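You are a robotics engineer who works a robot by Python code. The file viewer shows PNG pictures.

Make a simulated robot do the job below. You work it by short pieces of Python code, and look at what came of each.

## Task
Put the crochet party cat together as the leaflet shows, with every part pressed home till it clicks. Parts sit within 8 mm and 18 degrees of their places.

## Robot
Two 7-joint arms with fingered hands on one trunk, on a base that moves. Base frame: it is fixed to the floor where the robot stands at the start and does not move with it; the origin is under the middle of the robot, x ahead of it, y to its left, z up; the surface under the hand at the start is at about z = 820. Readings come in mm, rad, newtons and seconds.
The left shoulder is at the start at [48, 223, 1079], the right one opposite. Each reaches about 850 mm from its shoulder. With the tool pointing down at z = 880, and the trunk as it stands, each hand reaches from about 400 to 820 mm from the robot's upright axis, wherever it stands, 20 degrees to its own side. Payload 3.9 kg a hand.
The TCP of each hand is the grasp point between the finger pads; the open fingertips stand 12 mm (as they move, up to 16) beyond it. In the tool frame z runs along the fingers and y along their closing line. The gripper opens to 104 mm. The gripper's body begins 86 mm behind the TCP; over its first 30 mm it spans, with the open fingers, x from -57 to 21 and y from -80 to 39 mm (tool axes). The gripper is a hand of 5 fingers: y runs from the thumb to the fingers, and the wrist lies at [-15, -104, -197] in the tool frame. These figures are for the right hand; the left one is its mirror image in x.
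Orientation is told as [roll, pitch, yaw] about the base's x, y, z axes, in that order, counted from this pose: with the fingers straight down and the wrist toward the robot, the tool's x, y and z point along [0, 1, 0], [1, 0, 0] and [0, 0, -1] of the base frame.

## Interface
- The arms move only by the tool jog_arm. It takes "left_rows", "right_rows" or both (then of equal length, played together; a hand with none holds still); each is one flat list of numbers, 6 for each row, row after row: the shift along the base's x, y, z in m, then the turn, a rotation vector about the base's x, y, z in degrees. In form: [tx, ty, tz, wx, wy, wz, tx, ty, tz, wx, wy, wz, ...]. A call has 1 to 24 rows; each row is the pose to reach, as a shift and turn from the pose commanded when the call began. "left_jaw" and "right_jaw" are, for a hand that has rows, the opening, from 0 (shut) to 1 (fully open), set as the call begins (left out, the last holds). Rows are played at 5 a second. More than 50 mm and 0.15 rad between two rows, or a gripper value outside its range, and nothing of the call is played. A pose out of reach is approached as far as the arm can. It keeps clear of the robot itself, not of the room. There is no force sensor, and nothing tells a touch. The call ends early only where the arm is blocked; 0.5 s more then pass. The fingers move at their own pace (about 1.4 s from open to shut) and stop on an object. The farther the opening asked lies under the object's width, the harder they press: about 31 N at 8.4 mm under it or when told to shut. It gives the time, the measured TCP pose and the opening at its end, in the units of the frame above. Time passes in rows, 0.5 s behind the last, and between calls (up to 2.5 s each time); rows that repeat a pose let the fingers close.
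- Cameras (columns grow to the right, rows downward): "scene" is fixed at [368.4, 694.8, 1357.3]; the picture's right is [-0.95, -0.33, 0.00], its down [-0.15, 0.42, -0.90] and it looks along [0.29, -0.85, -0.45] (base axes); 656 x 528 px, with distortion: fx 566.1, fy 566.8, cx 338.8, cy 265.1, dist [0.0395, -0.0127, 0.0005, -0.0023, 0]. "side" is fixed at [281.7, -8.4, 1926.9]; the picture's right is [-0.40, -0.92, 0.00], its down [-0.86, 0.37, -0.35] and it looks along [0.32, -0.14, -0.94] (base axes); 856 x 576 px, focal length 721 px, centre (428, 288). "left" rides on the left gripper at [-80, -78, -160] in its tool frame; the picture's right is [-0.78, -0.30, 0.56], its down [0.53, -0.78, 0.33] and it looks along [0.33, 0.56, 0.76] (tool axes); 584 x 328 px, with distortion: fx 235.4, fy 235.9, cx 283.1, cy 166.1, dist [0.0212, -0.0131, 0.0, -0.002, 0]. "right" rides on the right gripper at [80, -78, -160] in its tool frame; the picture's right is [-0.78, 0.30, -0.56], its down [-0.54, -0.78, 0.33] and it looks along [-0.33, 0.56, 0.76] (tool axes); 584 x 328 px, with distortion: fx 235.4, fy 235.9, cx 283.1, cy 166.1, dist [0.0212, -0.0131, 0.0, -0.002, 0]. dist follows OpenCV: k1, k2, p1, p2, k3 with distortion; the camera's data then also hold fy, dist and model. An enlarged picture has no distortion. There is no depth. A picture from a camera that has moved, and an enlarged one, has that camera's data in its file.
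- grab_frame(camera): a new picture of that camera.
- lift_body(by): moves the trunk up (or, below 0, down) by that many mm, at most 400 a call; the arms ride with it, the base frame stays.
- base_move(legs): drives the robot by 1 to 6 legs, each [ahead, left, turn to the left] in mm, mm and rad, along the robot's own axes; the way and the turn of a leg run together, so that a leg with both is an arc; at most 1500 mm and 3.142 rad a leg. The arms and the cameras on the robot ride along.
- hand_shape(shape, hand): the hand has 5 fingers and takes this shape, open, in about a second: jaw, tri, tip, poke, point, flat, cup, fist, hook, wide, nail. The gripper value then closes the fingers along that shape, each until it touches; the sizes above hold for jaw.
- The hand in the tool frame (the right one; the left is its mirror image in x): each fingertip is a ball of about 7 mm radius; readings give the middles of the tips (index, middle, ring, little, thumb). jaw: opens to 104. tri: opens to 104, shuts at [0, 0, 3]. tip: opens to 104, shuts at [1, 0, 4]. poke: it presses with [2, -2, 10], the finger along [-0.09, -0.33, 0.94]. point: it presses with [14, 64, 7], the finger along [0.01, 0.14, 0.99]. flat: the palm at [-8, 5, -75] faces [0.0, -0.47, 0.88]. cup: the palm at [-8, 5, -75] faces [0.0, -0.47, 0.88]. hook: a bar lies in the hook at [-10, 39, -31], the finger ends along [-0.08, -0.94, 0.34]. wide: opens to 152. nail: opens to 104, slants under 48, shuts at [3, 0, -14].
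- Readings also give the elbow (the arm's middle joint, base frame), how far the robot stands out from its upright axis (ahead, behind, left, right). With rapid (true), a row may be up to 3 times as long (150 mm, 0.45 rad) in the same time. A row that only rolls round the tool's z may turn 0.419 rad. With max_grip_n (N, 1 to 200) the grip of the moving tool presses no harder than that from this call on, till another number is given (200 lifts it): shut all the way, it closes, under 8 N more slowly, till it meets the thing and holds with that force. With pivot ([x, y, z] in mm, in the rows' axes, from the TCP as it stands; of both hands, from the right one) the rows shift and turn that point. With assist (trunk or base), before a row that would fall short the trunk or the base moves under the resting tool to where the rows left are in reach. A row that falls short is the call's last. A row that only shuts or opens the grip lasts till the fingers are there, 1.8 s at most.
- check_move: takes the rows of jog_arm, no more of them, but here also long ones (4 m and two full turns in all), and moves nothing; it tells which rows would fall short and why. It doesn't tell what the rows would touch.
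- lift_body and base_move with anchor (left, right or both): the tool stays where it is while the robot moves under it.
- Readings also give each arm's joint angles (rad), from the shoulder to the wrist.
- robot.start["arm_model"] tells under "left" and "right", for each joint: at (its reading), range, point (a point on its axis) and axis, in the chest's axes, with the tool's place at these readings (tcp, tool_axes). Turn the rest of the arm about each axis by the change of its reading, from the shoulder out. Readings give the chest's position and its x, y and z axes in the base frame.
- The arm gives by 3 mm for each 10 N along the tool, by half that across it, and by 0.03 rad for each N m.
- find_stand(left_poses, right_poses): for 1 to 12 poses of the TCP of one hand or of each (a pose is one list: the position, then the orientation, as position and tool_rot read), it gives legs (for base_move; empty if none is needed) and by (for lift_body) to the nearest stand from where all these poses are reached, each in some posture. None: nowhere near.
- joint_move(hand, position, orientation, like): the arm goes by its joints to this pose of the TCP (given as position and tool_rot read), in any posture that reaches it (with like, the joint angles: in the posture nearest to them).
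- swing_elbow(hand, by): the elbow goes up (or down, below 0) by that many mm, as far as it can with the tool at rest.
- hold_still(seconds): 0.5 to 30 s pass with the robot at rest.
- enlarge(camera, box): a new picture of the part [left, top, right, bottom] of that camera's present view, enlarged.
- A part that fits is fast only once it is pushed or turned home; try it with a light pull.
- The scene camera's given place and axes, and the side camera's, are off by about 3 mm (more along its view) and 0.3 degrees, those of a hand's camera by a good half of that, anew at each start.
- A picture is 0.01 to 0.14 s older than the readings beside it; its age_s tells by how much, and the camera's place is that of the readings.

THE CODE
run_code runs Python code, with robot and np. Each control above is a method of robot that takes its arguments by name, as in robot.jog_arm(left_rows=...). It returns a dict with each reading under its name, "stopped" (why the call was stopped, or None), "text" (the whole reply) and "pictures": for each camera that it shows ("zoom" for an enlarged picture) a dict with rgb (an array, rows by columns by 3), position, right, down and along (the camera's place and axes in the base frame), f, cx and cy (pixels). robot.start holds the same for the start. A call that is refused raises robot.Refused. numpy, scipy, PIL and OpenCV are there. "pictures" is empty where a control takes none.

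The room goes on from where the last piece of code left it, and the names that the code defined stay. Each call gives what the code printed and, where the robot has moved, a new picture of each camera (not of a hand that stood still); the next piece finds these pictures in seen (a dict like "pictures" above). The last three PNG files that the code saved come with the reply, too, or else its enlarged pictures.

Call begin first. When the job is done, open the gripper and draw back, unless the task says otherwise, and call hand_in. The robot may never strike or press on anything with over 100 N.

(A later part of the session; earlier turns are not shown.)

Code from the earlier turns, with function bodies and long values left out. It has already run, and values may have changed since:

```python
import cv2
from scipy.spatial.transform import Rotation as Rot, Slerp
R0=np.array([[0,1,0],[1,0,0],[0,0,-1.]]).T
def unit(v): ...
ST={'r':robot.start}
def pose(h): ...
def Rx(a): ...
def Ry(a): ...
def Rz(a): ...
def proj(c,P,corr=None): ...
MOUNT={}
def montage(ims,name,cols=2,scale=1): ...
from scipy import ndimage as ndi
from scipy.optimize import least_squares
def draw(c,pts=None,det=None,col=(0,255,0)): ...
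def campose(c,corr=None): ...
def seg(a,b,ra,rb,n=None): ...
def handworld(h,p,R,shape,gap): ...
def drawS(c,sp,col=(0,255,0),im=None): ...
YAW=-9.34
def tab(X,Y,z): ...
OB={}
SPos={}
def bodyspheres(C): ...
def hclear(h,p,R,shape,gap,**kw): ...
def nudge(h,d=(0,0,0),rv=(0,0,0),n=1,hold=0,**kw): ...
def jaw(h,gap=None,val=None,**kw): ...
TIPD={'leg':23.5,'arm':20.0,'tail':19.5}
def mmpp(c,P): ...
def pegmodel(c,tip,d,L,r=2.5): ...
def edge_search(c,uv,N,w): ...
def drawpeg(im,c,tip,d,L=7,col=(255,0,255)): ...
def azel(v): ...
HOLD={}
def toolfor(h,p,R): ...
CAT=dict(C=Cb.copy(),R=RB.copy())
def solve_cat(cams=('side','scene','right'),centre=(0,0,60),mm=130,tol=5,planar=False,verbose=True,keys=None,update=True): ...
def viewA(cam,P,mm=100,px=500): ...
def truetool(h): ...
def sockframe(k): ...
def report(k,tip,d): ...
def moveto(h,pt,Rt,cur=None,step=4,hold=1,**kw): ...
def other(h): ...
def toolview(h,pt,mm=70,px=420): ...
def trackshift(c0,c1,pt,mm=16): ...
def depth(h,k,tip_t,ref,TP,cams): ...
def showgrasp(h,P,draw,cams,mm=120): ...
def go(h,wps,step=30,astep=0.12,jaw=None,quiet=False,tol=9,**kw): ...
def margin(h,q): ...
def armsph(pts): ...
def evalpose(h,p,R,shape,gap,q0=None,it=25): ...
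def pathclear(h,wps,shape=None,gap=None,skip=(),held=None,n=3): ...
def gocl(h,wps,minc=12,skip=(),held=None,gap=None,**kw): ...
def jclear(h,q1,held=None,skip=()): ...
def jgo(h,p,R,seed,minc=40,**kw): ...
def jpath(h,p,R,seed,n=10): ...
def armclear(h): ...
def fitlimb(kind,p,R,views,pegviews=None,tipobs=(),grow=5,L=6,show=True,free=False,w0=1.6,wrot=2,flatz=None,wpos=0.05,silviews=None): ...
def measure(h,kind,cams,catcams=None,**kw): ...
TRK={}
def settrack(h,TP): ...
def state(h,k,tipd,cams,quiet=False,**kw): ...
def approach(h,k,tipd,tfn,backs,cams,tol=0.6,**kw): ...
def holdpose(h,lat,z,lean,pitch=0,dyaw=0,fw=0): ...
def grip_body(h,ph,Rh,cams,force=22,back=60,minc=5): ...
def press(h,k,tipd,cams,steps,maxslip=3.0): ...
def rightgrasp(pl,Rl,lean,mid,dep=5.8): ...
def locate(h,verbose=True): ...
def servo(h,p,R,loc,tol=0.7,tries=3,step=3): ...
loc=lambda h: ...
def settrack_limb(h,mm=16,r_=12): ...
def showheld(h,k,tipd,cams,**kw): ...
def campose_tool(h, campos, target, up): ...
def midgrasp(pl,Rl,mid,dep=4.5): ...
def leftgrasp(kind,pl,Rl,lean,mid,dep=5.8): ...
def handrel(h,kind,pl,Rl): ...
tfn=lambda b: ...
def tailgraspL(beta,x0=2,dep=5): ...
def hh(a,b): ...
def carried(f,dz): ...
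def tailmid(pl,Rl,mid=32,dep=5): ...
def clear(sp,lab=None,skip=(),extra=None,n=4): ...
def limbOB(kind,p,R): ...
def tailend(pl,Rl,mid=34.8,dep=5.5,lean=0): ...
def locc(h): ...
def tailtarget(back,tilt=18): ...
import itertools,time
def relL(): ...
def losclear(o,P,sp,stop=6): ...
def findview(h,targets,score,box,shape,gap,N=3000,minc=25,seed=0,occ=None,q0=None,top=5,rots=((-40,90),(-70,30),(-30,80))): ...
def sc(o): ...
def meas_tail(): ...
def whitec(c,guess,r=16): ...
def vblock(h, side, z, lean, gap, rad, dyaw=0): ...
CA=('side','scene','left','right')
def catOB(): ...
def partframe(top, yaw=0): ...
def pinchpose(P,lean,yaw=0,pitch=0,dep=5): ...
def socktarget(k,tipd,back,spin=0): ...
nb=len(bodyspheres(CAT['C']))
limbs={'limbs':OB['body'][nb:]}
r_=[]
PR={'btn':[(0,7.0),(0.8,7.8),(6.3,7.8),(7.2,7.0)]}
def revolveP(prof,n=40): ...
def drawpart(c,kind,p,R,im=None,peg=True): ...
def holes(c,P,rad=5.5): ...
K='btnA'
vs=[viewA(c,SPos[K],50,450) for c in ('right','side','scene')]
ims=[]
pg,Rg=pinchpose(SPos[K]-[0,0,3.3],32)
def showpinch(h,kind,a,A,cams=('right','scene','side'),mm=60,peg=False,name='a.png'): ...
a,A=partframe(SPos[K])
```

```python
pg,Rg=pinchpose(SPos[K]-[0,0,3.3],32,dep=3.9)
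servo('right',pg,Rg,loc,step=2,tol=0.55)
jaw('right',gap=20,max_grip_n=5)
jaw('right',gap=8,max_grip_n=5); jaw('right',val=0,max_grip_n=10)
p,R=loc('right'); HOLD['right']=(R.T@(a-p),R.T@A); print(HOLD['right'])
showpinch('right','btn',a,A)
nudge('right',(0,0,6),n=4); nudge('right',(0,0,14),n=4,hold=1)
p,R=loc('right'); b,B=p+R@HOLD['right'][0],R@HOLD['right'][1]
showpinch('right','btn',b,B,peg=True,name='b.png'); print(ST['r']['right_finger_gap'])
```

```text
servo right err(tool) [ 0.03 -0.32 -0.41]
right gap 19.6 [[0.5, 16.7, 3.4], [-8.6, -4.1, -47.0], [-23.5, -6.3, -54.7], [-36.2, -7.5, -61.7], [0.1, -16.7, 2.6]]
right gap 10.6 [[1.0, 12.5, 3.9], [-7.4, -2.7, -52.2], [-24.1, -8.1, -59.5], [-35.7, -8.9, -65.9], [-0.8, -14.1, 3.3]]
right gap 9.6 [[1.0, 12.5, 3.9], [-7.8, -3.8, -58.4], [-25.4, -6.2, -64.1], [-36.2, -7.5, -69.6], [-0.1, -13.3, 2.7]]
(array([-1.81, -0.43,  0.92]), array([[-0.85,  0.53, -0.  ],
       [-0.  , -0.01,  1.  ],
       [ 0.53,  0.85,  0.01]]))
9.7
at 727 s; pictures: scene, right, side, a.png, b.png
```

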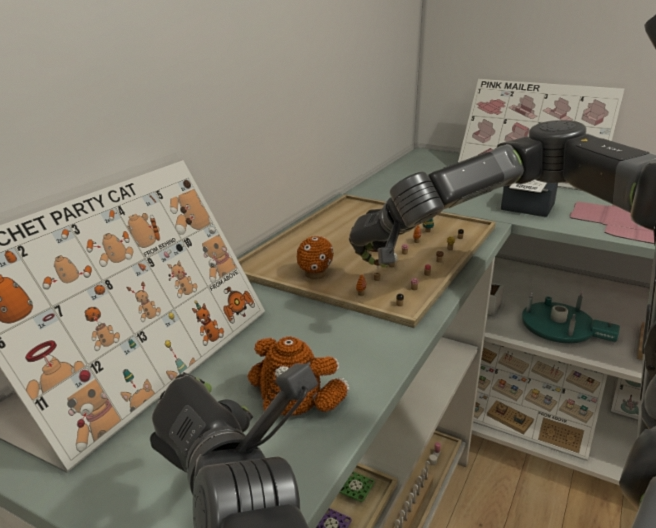

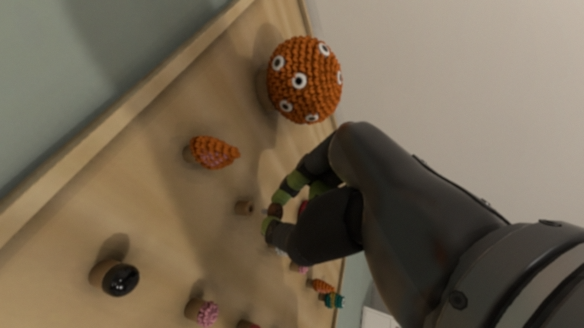

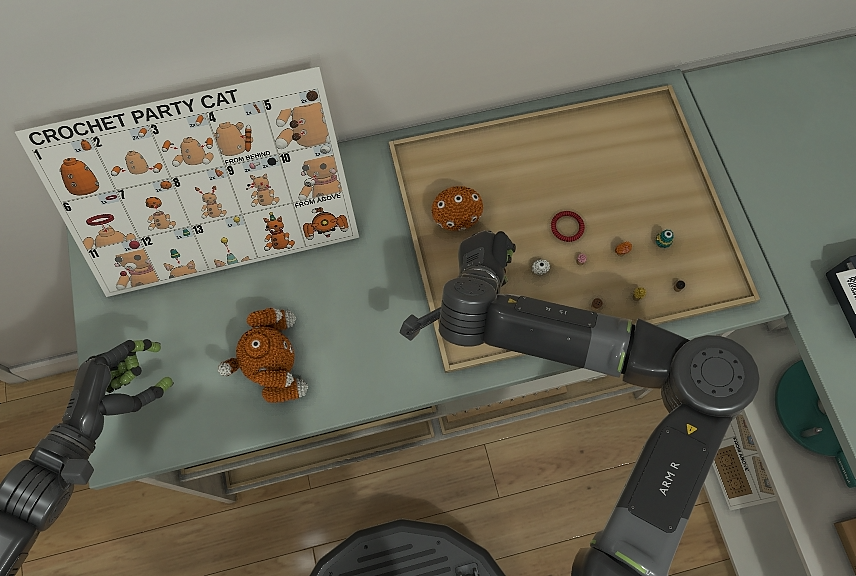

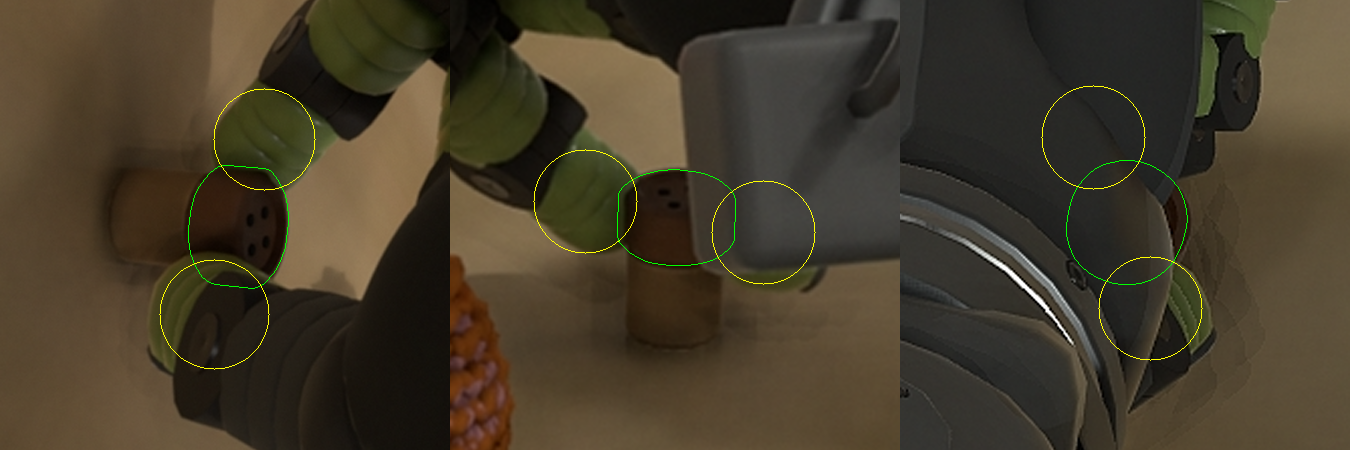

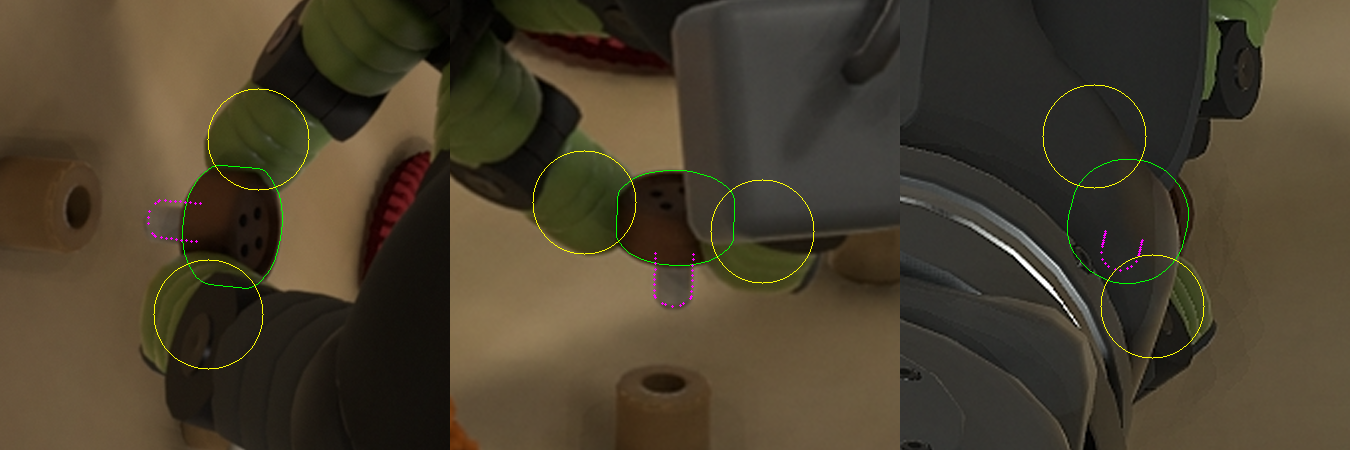

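```python
TIPD['btn']=16.4
def sleeveOB(P): return np.array([[P[0],P[1],834,7.]])
OB[K]=sleeveOB(SPos[K])
def fitpeg(tip,d,views,L=5,w0=1.4,wd=4,wp=0.1,tipobs=()):
    tip=np.array(tip,float); d=unit(d); t0,d0=tip.copy(),d.copy()
    for it in range(5):
        e1=unit(np.cross(d,[0.3,0.5,0.81])); e2=np.cross(d,e1); Rb=np.c_[e1,d,e2]; pe=[]
        for i,c in enumerate(views):
            Li=L[i] if isinstance(L,(list,tuple)) else L
            P,N=pegmodel(c,tip,d,Li); uv=proj(c,P); m=mmpp(c,tip); off,g=edge_search(c,uv,N,(w0 if it<2 else 0.7)/m)
            pe.append((c,(P-tip)@Rb,N,(uv*N).sum(1)+off,np.clip(g/m/15,0,1),m))
        def res(x):
            Q=Rot.from_rotvec(e1*x[3]+e2*x[4]).as_matrix()@Rb; q=tip+x[:3]; r=[]
            for c,Pl,N,s,w,m in pe: r+=list(((proj(c,Pl@Q.T+q)*N).sum(1)-s)*m*w*4)
            r=np.array(r); r=np.sign(r)*np.sqrt(np.log1p(r*r))
            return np.r_[r,(Q[:,1]-d0)*wd,(q-t0)*wp]
        s=least_squares(res,np.zeros(5),x_scale=[1,1,1,.1,.1],max_nfev=30)
        tip=tip+s.x[:3]; d=Rot.from_rotvec(e1*s.x[3]+e2*s.x[4]).apply(d)
    return tip,d
def meas(h,kind,cams,catcams,L=5,planar=True,mm=45,solve=None,**kw):
    (solve or (lambda:solve_cat(catcams,verbose=False,planar=planar)))()
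    p,R=truetool(h); t,Q=HOLD[h]; a,A=p+R@t,R@Q; tip0=a+A[:,1]*TIPD[kind]
    vv=[viewA(c,tip0-A[:,1]*7,mm,450) for c in cams]
    tip,d=fitpeg(tip0,A[:,1],vv,L=L,**kw)
    rv=np.cross(A[:,1],d); A=Rot.from_rotvec(rv).as_matrix()@A; a=tip-A[:,1]*TIPD[kind]
    HOLD[h]=(R.T@(a-p),R.T@A); print('tip(tool)',R.T@(tip-p),'moved',R.T@(tip-tip0),'turn',np.degrees(R.T@rv))
    montage([drawpart(c,kind,a,A) for c in vv],'fit.png',len(vv) if len(vv)<4 else 2)
    return a,A
def heldsp(h,kind):
    t,Q=HOLD[h]; pr=PR[kind]; return np.array([list(t+Q[:,1]*e[0])+[max(e[1:])] for e in pr]+[list(t+Q[:,1]*(TIPD[kind]-2.5))+[2.5]])
tb=lambda k:(lambda b:socktarget(k,TIPD['btn'],b))
pi_,Ri_=toolfor('right',*tb('btnL')(25)); p,R=pose('right'); n=CAT['R'][:,0]
gocl('right',[(p+[0,0,85],R),(tab(610,-20,960),Rz(YAW)@R0),(pi_+n*35+[0,0,45],Ri_),(pi_,Ri_)],held=heldsp('right','btn'),step=20,astep=0.1,skip=(K,))
a,A=meas('right','btn',('right','side','scene','left'),CA)
```

```text
clear [(25.6, 'body', 'held', 24), (28.7, 'table', 'curl', 24), (43.3, 'tray', 'held', 0)]
right at [625.1  23.9 866. ] err [-1.17  1.91  1.64] [-0.04 -0.16 -0.16] gap 8.6 q [ 1.13  0.76 -1.27  1.99  0.64 -0.68  1.75]
tip(tool) [ 6.75 -1.14 15.76] moved [-0.07 -0.63  0.9 ] turn [ 2.11  3.09 -1.29]
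at 734 s; pictures: scene, right, side, fit.png
```

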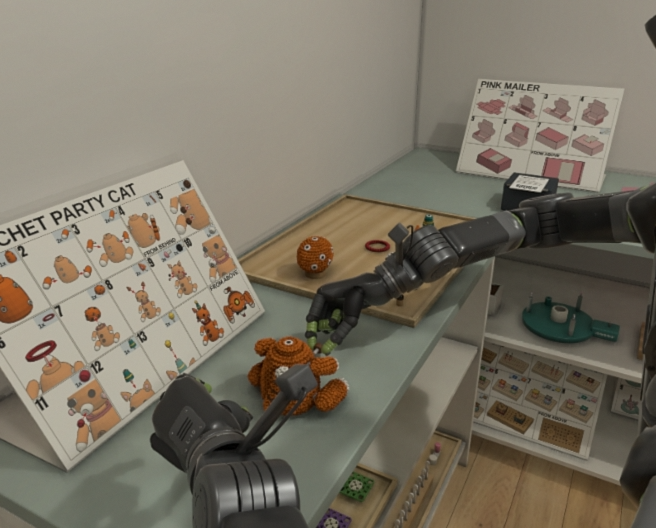

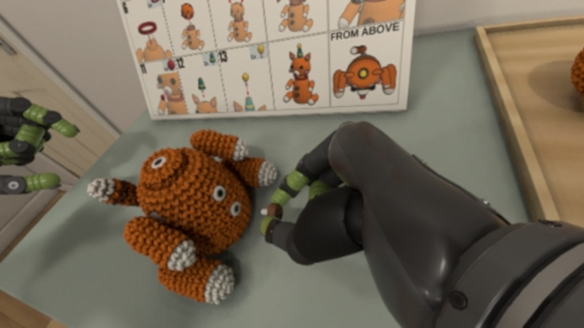

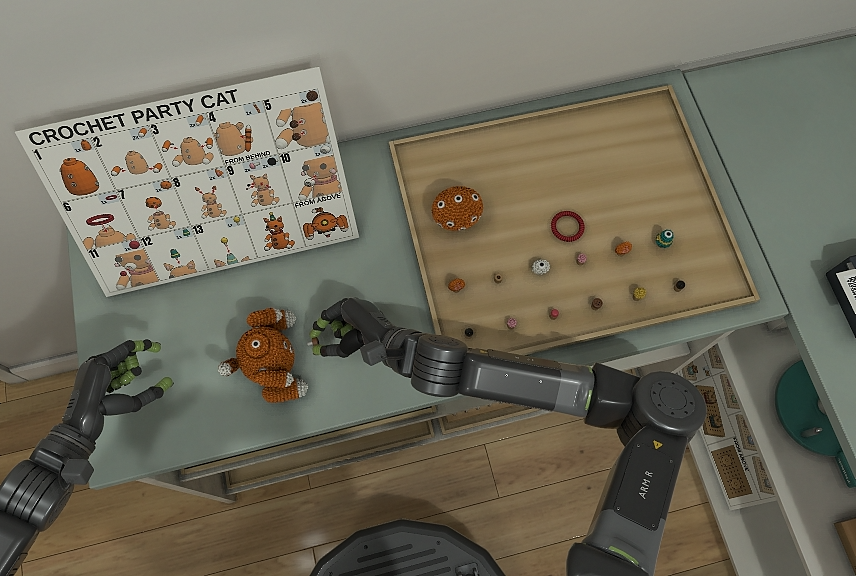

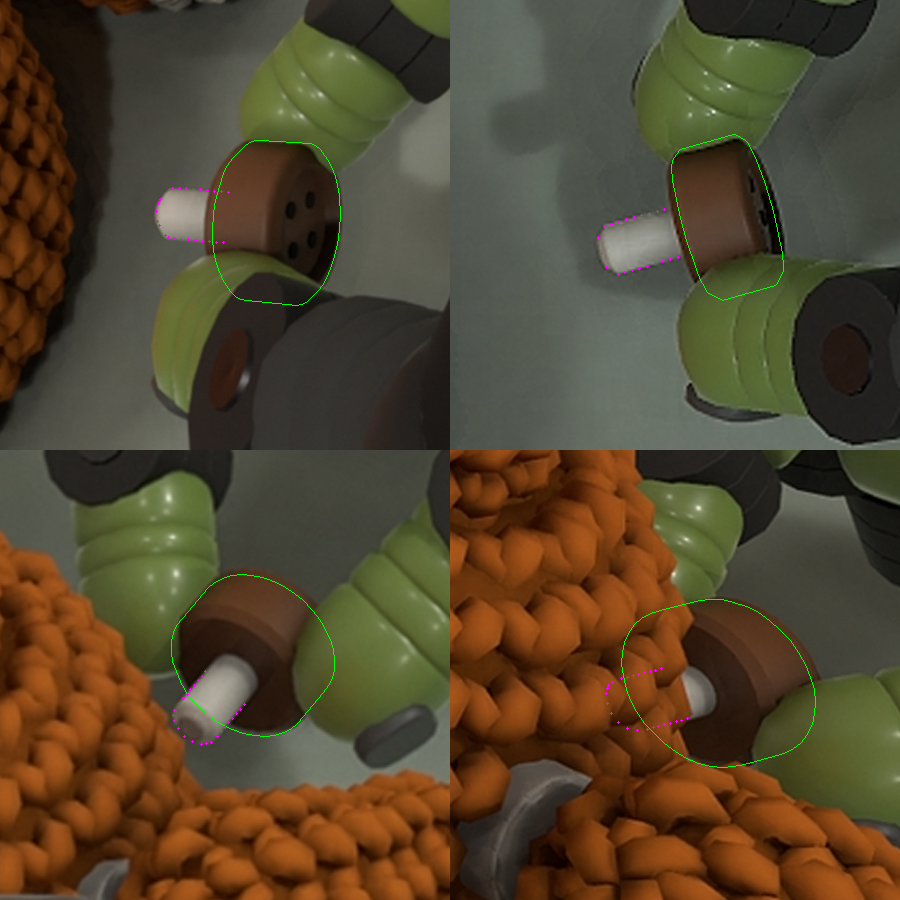

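```python
def occluded(c,P,sp,marg=1.0,front=None):
    # points whose picture place is covered by (or near) one of the spheres
    o,_=campose(c); d=P-o; L_=np.linalg.norm(d,axis=1); d=d/L_[:,None]
    t_=(sp[None,:,:3]-o)@d[:,:,None]; t_=t_[...,0]
    dist=np.linalg.norm(sp[None,:,:3]-o-t_[...,None]*d[:,None,:],axis=2)-sp[None,:,3]
    m=dist<marg
    if front is not None: m&=t_<L_[:,None]+front
    m&=t_>25
    return m.any(1)
def handsph(h):
    p,R=pose(h); tips=np.array(ST['r'][h+'_fingertips']); g=tips[0,1]-tips[4,1]-14
    sp,lab=handworld(h,p,R,ST['r'][h+'_shape'],g); return sp
def edge_rgb(c,uv,N,w):
    f=c.get('_f3')
    if f is None: f=c['_f3']=cv2.GaussianBlur(c['rgb'].astype(np.float32),(0,0),1.0)
    t=np.arange(-w,w+0.01,0.25); pts=uv[:,None,:]+N[:,None,:]*t[None,:,None]
    g=np.sqrt(sum(np.gradient(ndi.map_coordinates(f[...,k],[pts[...,1],pts[...,0]],order=1,mode='nearest'),axis=1)**2 for k in range(3))/2)*4*np.exp(-(t/w)**2*0.7)
    i=g.argmax(1); return t[i],g.max(1)
def fitpart(kind,a,A,views,occ=None,L=8,w0=1.4,wd=4,wp=0.1,ws=2.0,usepeg=True,fixrot=False):
    a=np.array(a,float); a0,A0=a.copy(),A.copy(); pts0=revolveP(PR[kind],72); td=TIPD[kind]
    ang=np.linspace(0,2*np.pi,36,endpoint=False); DN=np.c_[np.cos(ang),np.sin(ang)]; used=[]
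    for it in range(5):
        pe=[]; used=[]
        for c in views:
            m=mmpp(c,a); w_=(w0 if it<2 else 0.7)/m; W=pts0@A.T+a; uvw=proj(c,W); hull=cv2.convexHull(uvw.astype(np.float32)); U=[]
            if usepeg:
                P,N=pegmodel(c,a+A[:,1]*td,A[:,1],L); uv=proj(c,P); o,_=campose(c)
                ok=np.ones(len(P),bool)
                if (o-a)@A[:,1]<td: ok&=np.array([cv2.pointPolygonTest(hull,(float(u[0]),float(u[1])),True)<-0.6/m for u in uv])
                if occ is not None: ok&=~occluded(c,P,occ,0.5,front=0)
                if ok.sum()>2:
                    P,N,uv=P[ok],N[ok],uv[ok]; off,g=edge_rgb(c,uv,N,w_); pe.append((c,(P-a)@A,N,(uv*N).sum(1)+off,np.clip(g/m/15,0,1)*4,m)); U+=list(uv+N*off[:,None])
            if ws:
                i=(uvw@DN.T).argmax(0); P=W[i]; N=DN.copy(); ok=np.ones(len(P),bool)
                if occ is not None: ok&=~occluded(c,P,occ,1.2,front=6)
                if usepeg: ok&=~occluded(c,P,np.array(seg(a+A[:,1]*(td-9),a+A[:,1]*td,2.5,2.5,6)),0.8)
                if ok.sum()>2:
                    P,N=P[ok],N[ok]; uv=proj(c,P); off,g=edge_rgb(c,uv,N,w_); pe.append((c,(P-a)@A,N,(uv*N).sum(1)+off,np.clip(g/m/15,0,1)*ws,m)); U+=list(uv+N*off[:,None])
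            used.append(U)
        def res(x):
            Q=Rot.from_rotvec(A[:,0]*x[3]+A[:,2]*x[4]).as_matrix()@A; q=a+x[:3]; r=[]
            for c,Pl,N,s,w,m in pe: r+=list(((proj(c,Pl@Q.T+q)*N).sum(1)-s)*m*w)
            r=np.array(r); r=np.sign(r)*np.sqrt(np.log1p(r*r))
            return np.r_[r,(Q[:,1]-A0[:,1])*(1000 if fixrot else wd),(q-a0)*wp]
        s=least_squares(res,np.zeros(5),x_scale=[1,1,1,.1,.1],max_nfev=30)
        a=a+s.x[:3]; A=Rot.from_rotvec(A[:,0]*s.x[3]+A[:,2]*s.x[4]).as_matrix()@A
    ims=[]
    for c,U in zip(views,used):
        im=drawpart(c,kind,a,A,peg=usepeg)
        for u in U: cv2.circle(im,tuple(int(round(x)) for x in u),1,(255,255,0),-1)
        ims.append(im)
    montage(ims,'fit.png',len(ims) if len(ims)<4 else 2)
    return a,A
def meas(h,kind,cams,catcams,planar=True,mm=45,solve=None,**kw):
    (solve or (lambda:solve_cat(catcams,verbose=False,planar=planar)))()
    p,R=truetool(h); t,Q=HOLD[h]; a0,A0=p+R@t,R@Q; tip0=a0+A0[:,1]*TIPD[kind]
    vv=[viewA(c,tip0-A0[:,1]*9,mm,450) for c in cams]
    a,A=fitpart(kind,a0,A0,vv,occ=np.vstack([handsph('left'),handsph('right'),OB['body']]),**kw); tip=a+A[:,1]*TIPD[kind]
    HOLD[h]=(R.T@(a-p),R.T@A); print('tip(tool)',R.T@(tip-p),'moved',R.T@(tip-tip0),'turn',np.degrees(R.T@np.cross(A0[:,1],A[:,1])),'origin',HOLD[h][0],'dir',HOLD[h][1][:,1])
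    return a,A
a,A=meas('right','btn',('right','side','scene'),CA)
```

```text
tip(tool) [ 6.6  -1.01 15.95] moved [-0.15  0.14  0.19] turn [-2.13 -4.21  1.24] origin [-1.76 -0.92  1.85] dir [ 0.51 -0.01  0.86]
at 734 s; pictures: fit.png
```

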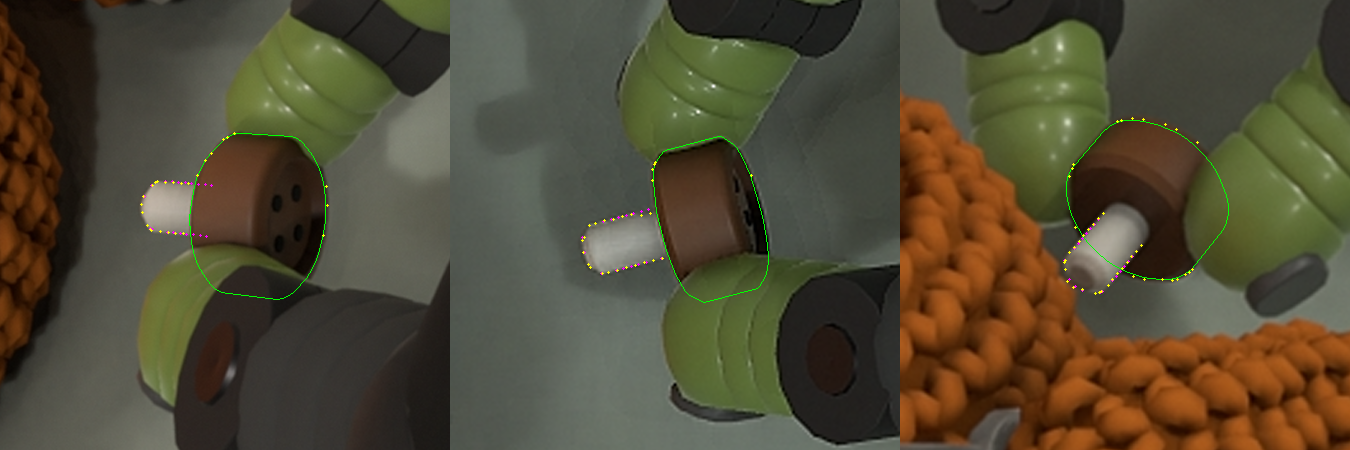

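```python
def settrack_part(h,off=3,mm=11,r_=4):
    t,Q=HOLD[h]; settrack(h,t+Q[:,1]*off+unit(MOUNT[h][0]-t)*r_); TRK[h]['mm']=mm
settrack_part('right',off=2,mm=9)
CR=('side','scene','right')
e=approach('right','btnL',TIPD['btn'],tb('btnL'),[12,3],CR,planar=True)
showheld('right','btnL',TIPD['btn'],CR)
```

```text
btnL out/side/up [10.15 -0.43  0.78] ang [-0.23 -0.21] shift [ 0.01 -0.    0.01] (1.00) | cat moved [-0.   -0.01 -0.  ] z 821.0 yaw -100.6 tilt [ 0. -0.]
btnL out/side/up [ 3.27 -0.53  0.18] ang [0.24 0.18] shift [ 0.01  0.01 -0.  ] (1.00) | cat moved [ 0.02 -0.01 -0.01] z 821.0 yaw -100.6 tilt [-0. -0.]
at 736 s; pictures: scene, right, side, a.png
```

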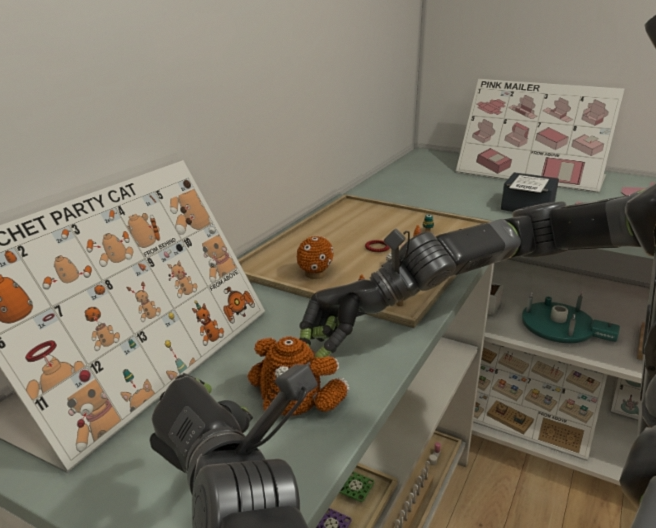

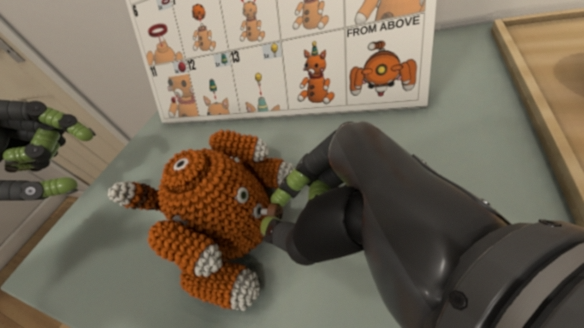

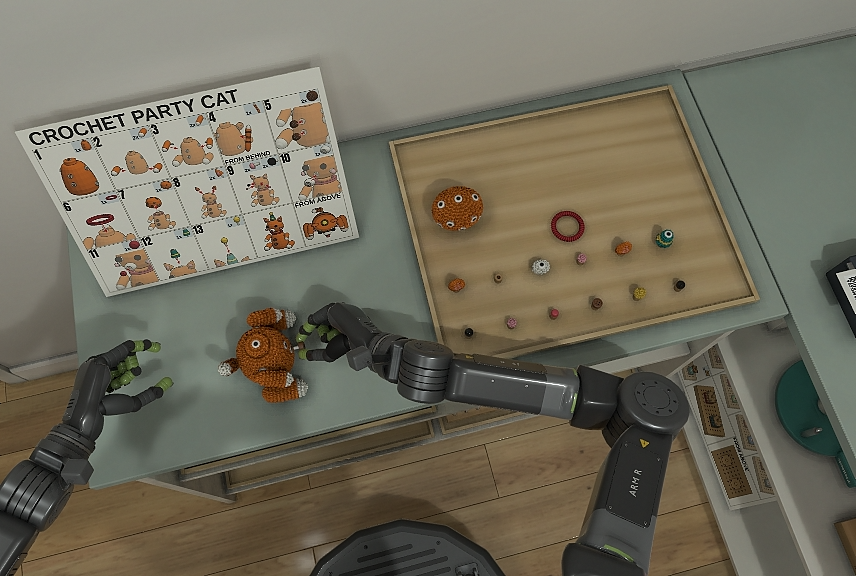

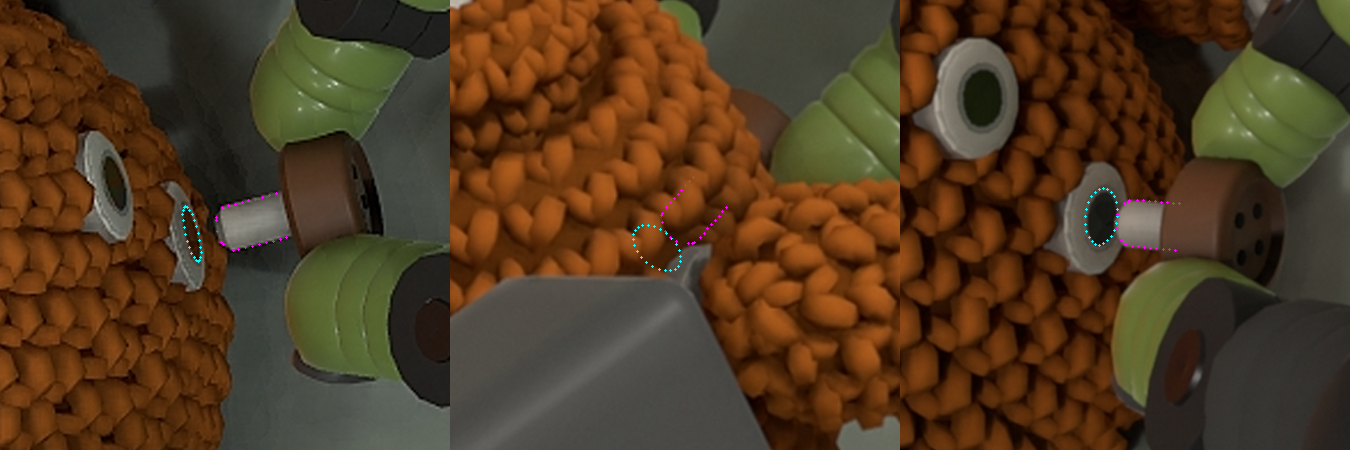

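```python
def pressP(h,k,tipd,cams,steps,maxslip=3.0,**kw):
    tot=0; n=sockframe(k)[1][:,0]
    for st in steps:
        nudge(h,-n*st,n=max(1,int(abs(st)/1.5)),hold=2); tot+=st
        print(f'{tot:5.1f}',end=' '); e,sh=state(h,k,tipd,cams,**kw)
        if np.linalg.norm(sh)>maxslip: print('slip'); break
    return tot
pressP('right','btnL',TIPD['btn'],CR,[3,2.5,2.5],planar=True)
catOB(); limbs={'limbs':OB['body'][nb:]}
jaw('left',gap=56,max_grip_n=30)
ph,Rh=vblock('left',-1,47,60,56,38.5); n=CAT['R'][:,0]
for b in (40,30,20,10,0): print(b,hclear('left',ph-n*b,Rh,'tip',56,extra=limbs,n=3))
print(evalpose('left',ph,Rh,'tip',56)[:3], clear(armsph(evalpose('left',ph,Rh,'tip',56)[3]),n=1))
```

```text
3.0 btnL out/side/up [ 0.17 -0.12 -0.01] ang [0.22 0.14] shift [ 0.01  0.01 -0.01] (1.00) | cat moved [ 0.    0.01 -0.  ] z 821.0 yaw -100.6 tilt [-0. -0.]
  5.5 btnL out/side/up [-1.6  -0.37 -0.17] ang [0.26 0.24] shift [ 0.01  0.01 -0.01] (1.00) | cat moved [-0.02  0.   -0.  ] z 821.0 yaw -100.5 tilt [-0. -0.]
  8.0 btnL out/side/up [-4.17  0.15 -0.1 ] ang [-0.2   0.16] shift [ 0.02  0.03 -0.01] (1.00) | cat moved [-0.21  0.28 -0.  ] z 821.0 yaw -101.0 tilt [-0. -0.]
left gap 54.1 [[0.4, 35.6, 4.5], [9.0, -3.9, -47.1], [24.5, -7.1, -54.8], [36.1, -9.3, -61.8], [-0.3, -35.9, 3.0]]
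40 [(13.5, 'body', 'ttip'), (13.5, 'limbs', 'ttip'), (22.7, 'table', 'curl')]
30 [(9.0, 'body', 'ttip'), (9.0, 'limbs', 'ttip'), (22.7, 'table', 'curl')]
20 [(7.8, 'body', 'ttip'), (7.8, 'limbs', 'ttip'), (22.7, 'table', 'curl')]
10 [(5.1, 'body', 'itip'), (8.5, 'limbs', 'ttip'), (22.7, 'table', 'curl')]
0 [(-1.5, 'body', 'itip'), (7.0, 'limbs', 't'), (22.7, 'table', 'curl')]
(array([ 1.03,  1.04, -1.18,  1.9 ,  1.43, -0.35,  0.99]), np.float64(0.00034640377969807836), np.float64(0.613550509910302)) [(89.6, 'table', '')]
at 739 s; pictures: scene, right, left, side, 1997_zoom.png, 1998_zoom.png, 2000_zoom.png
```

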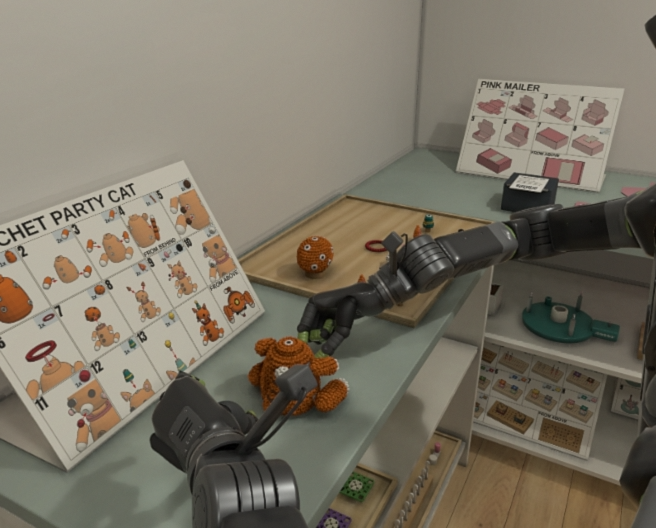

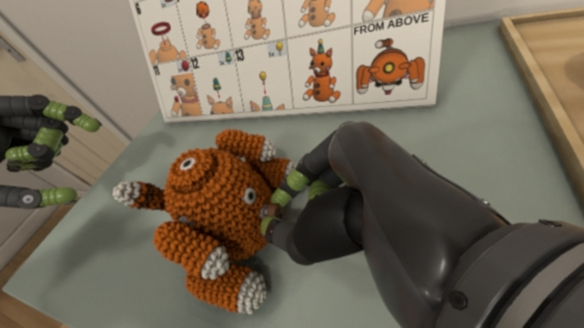

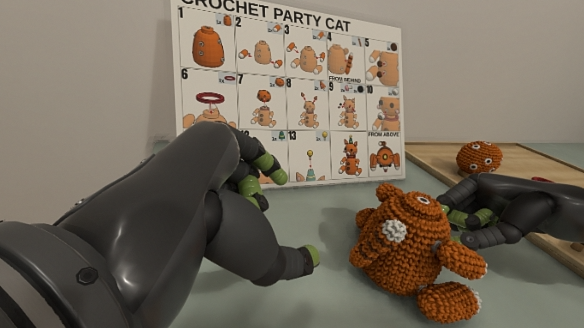

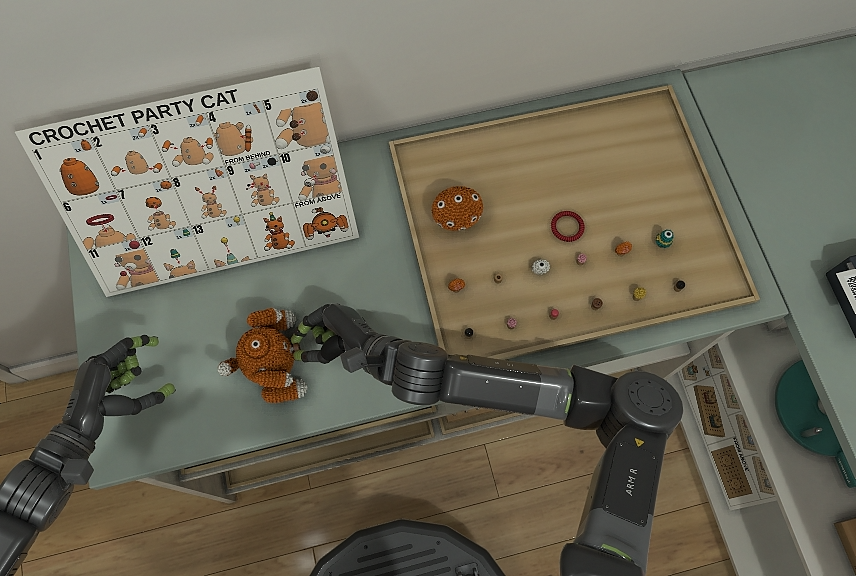

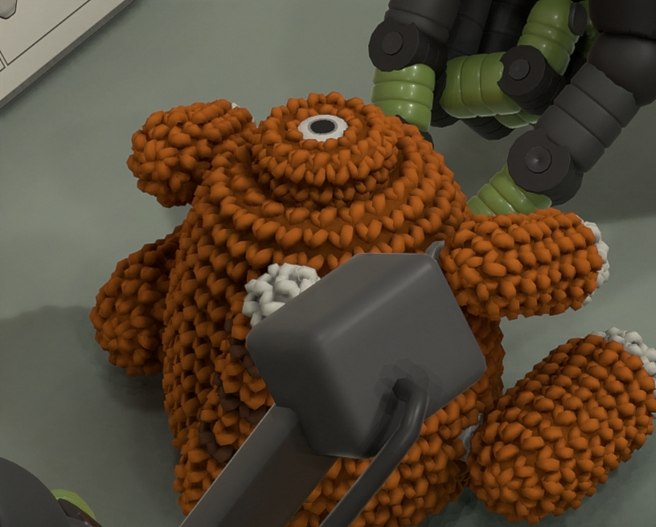

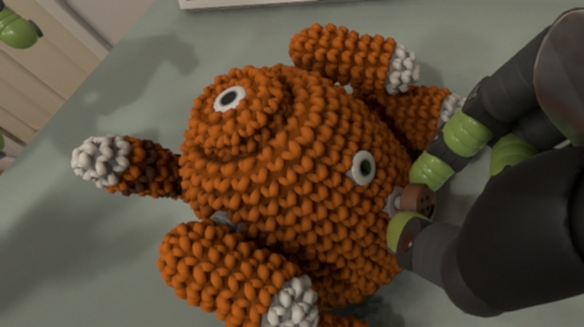

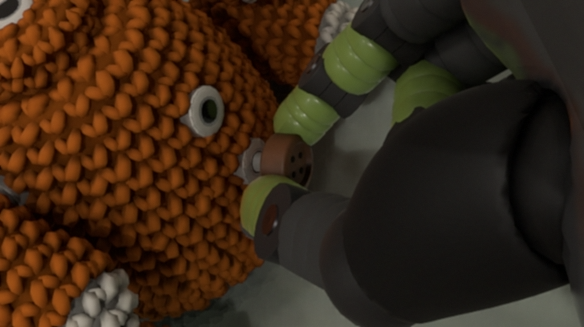

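```python
gocl('left',[(ph-n*55+[0,0,10],Rh)],step=15)
solve_cat(CA,planar=True)
for b,st in ((25,6),(8,4),(3,2),(0,1.5)):
    moveto('left',ph-n*b,Rh,step=st,hold=2); state('right','btnL',TIPD['btn'],CA,planar=True); print(b,CAT['R'].T@(truetool('left')[0]-ph))
```

```text
clear [(21.5, 'body', 'ttip', 3), (32.7, 'table', 'curl', 3), (122.9, 'other', 'itip', 3)]
left at [656.  195.4 881.3] err [-1.11 -2.45 -1.44] [0.26 0.18 0.29] gap 54.5 q [ 1.03  1.17 -1.16  1.85  1.94 -0.37  0.51]
cat [638.25 107.3  821.02] yaw -101.3 tilt [-0. -0.] moved [-0.04  0.03  0.02] sd [0.07 0.06 0.07] obs {'side': ['neck', 'btnU'], 'scene': ['neck'], 'left': ['neck'], 'right': ['neck', 'btnU']} rms 0.04
btnL out/side/up [-4.05  0.21 -0.36] ang [-0.46  0.2 ] shift [-0.25  0.07 -0.16] (1.00) | cat moved [ 0.01 -0.   -0.  ] z 821.0 yaw -101.3 tilt [-0. -0.]
25 [-20.77  -0.2    0.49]
btnL out/side/up [-4.13  0.28 -0.45] ang [-0.42  0.2 ] shift [-0.24  0.07 -0.16] (1.00) | cat moved [0. 0. 0.] z 821.0 yaw -101.2 tilt [-0. -0.]
8 [-9.16  0.29 -0.29]
btnL out/side/up [-4.1   0.29 -0.45] ang [-0.4  0.2] shift [-0.24  0.07 -0.16] (1.00) | cat moved [-0.04 -0.   -0.  ] z 821.0 yaw -101.2 tilt [-0. -0.]
3 [-3.22 -0.05 -0.64]
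btnL out/side/up [-5.11  0.47  0.19] ang [-0.38  0.17] shift [ 0.18  0.45 -0.25] (0.99) | cat moved [-0.   -0.62 -0.  ] z 821.0 yaw -101.1 tilt [0. 0.]
0 [-0.29 -0.57 -0.19]
at 747 s; pictures: scene, left, side, 2040_zoom.png, 2041_zoom.png, 2043_zoom.png
```

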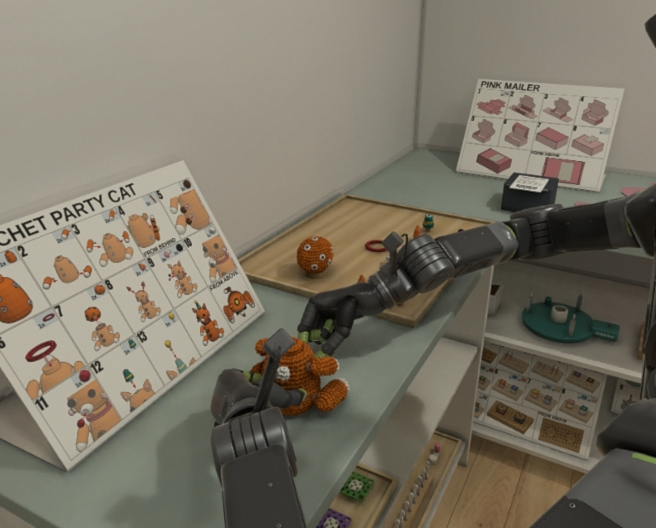

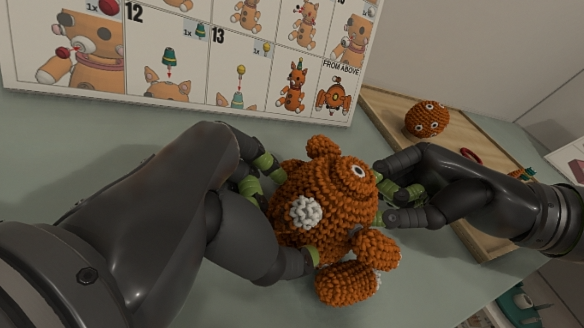

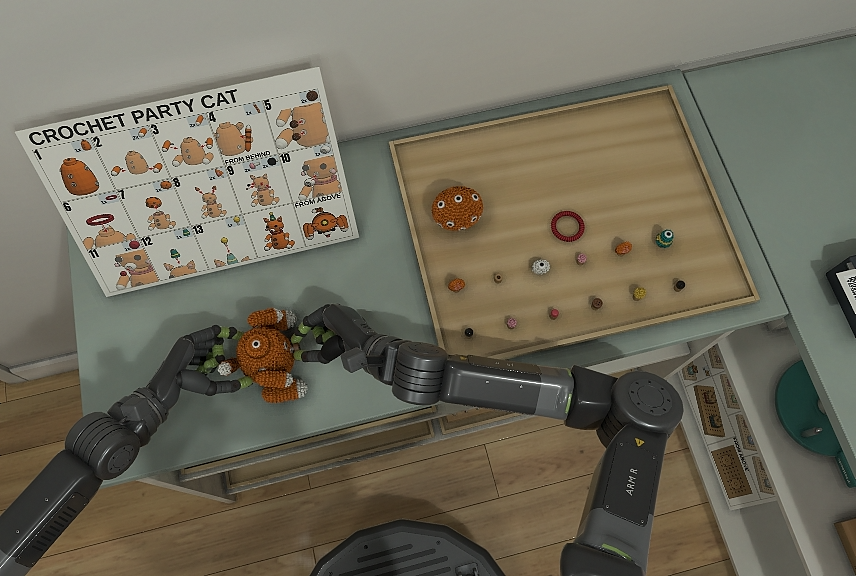

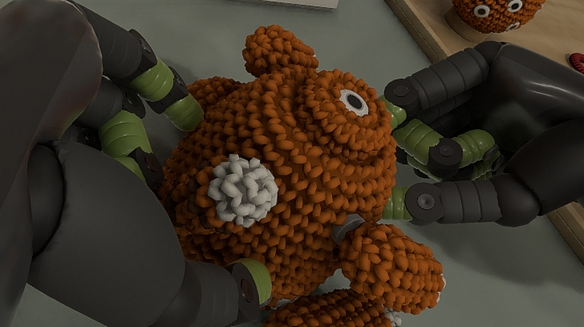

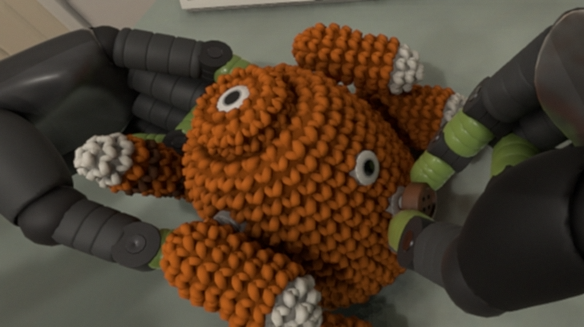

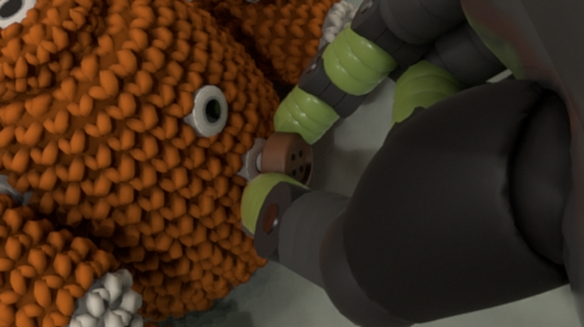

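```python
pressP('right','btnL',TIPD['btn'],CA,[1.5,1.5,1.5,1.5],maxslip=2.2)
showheld('right','btnL',TIPD['btn'],('side','right','left'))
```

```text
1.5 btnL out/side/up [-7.05  0.85  0.62] ang [-0.33  0.06] shift [ 0.17  0.46 -0.26] (0.99) | cat moved [-0.46 -2.1   0.5 ] z 821.5 yaw -101.1 tilt [-0.04 -0.17]
  3.0 btnL out/side/up [-7.64  0.96  0.59] ang [-0.34  0.26] shift [-0.02  0.45 -0.34] (0.99) | cat moved [-0.1   0.44  0.1 ] z 821.6 yaw -101.1 tilt [-0.01  0.04]
  4.5 btnL out/side/up [-8.94  0.64 -0.01] ang [0.44 1.03] shift [-0.06  0.5  -0.39] (0.98) | cat moved [-0.64 -0.27  0.32] z 821.9 yaw -100.4 tilt [0.08 0.84]
  6.0 btnL out/side/up [-9.11  0.75 -0.28] ang [0.63 1.1 ] shift [-0.11  0.36 -0.32] (0.98) | cat moved [ 0.17  0.99 -0.7 ] z 821.2 yaw -100.2 tilt [0.15 0.86]
at 751 s; pictures: scene, right, side, a.png
```

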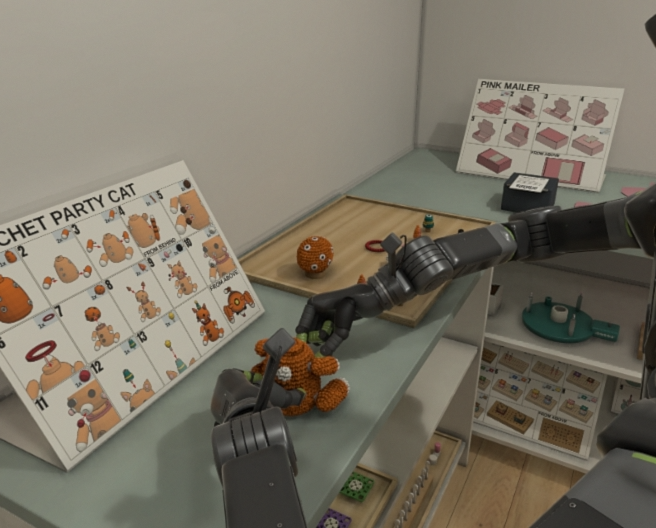

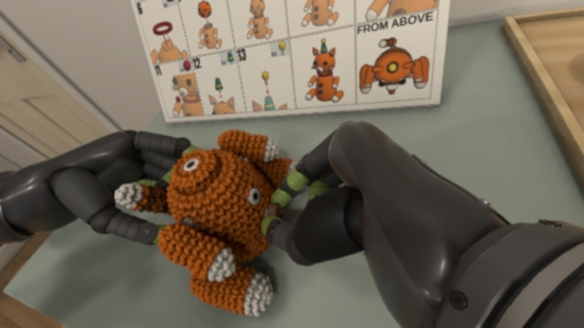

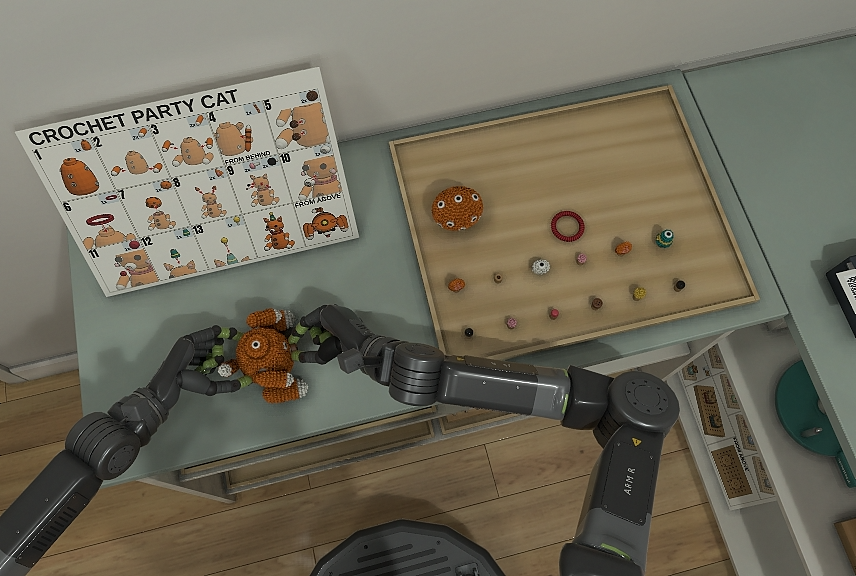

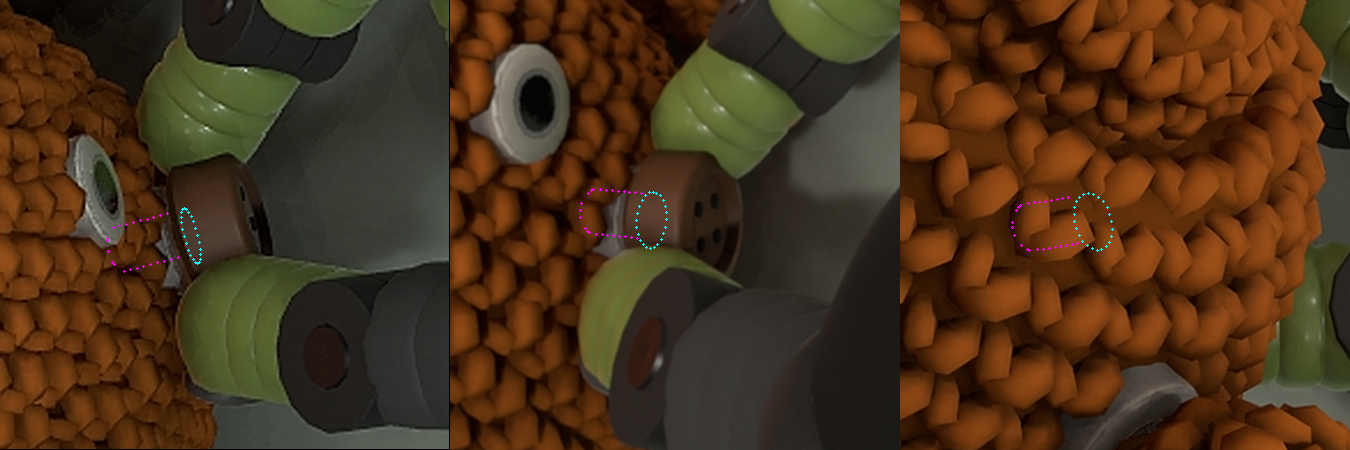

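```python
pressP('right','btnL',TIPD['btn'],CA,[1.2],maxslip=2.2)
c0=CAT['C'].copy(); n=CAT['R'][:,0]
for i in range(3):
    nudge('right',n*3+np.array([0,0,0.2 if i==0 else 0]),n=2,hold=2)
    if i: CAT['C']=CAT['C']+n*2.5
    state('right','btnL',TIPD['btn'],CA); print('   total',CAT['R'].T@(CAT['C']-c0))
showheld('right','btnL',TIPD['btn'],('side','right'))
```

```text
1.2 btnL out/side/up [-8.51  0.73 -0.05] ang [1.56 0.13] shift [-0.34  0.31 -0.37] (0.98) | cat moved [0.74 2.48 0.07] z 821.3 yaw -99.3 tilt [-0.02 -0.06]
btnL out/side/up [-9.13  0.87 -0.56] ang [0.83 0.81] shift [-0.16  0.42 -0.38] (0.98) | cat moved [-0.69 -2.34  0.11] z 821.4 yaw -100.0 tilt [0.09 0.51]
   total [ 2.42 -0.28  0.09]
btnL out/side/up [-7.15  0.68 -0.03] ang [ 1.26 -0.02] shift [ 0.07  0.41 -0.27] (0.98) | cat moved [-0.33  2.08  0.24] z 821.6 yaw -99.5 tilt [-0.1  -0.18]
   total [ 2.92 -0.95  0.36]
btnL out/side/up [-4.26  0.66 -0.86] ang [1.84 0.22] shift [-0.08  0.38 -0.32] (0.97) | cat moved [0.07 2.15 0.04] z 821.7 yaw -99.0 tilt [-0.05 -0.07]
   total [ 3.28 -1.26  0.39]
at 755 s; pictures: scene, right, side, a.png
```

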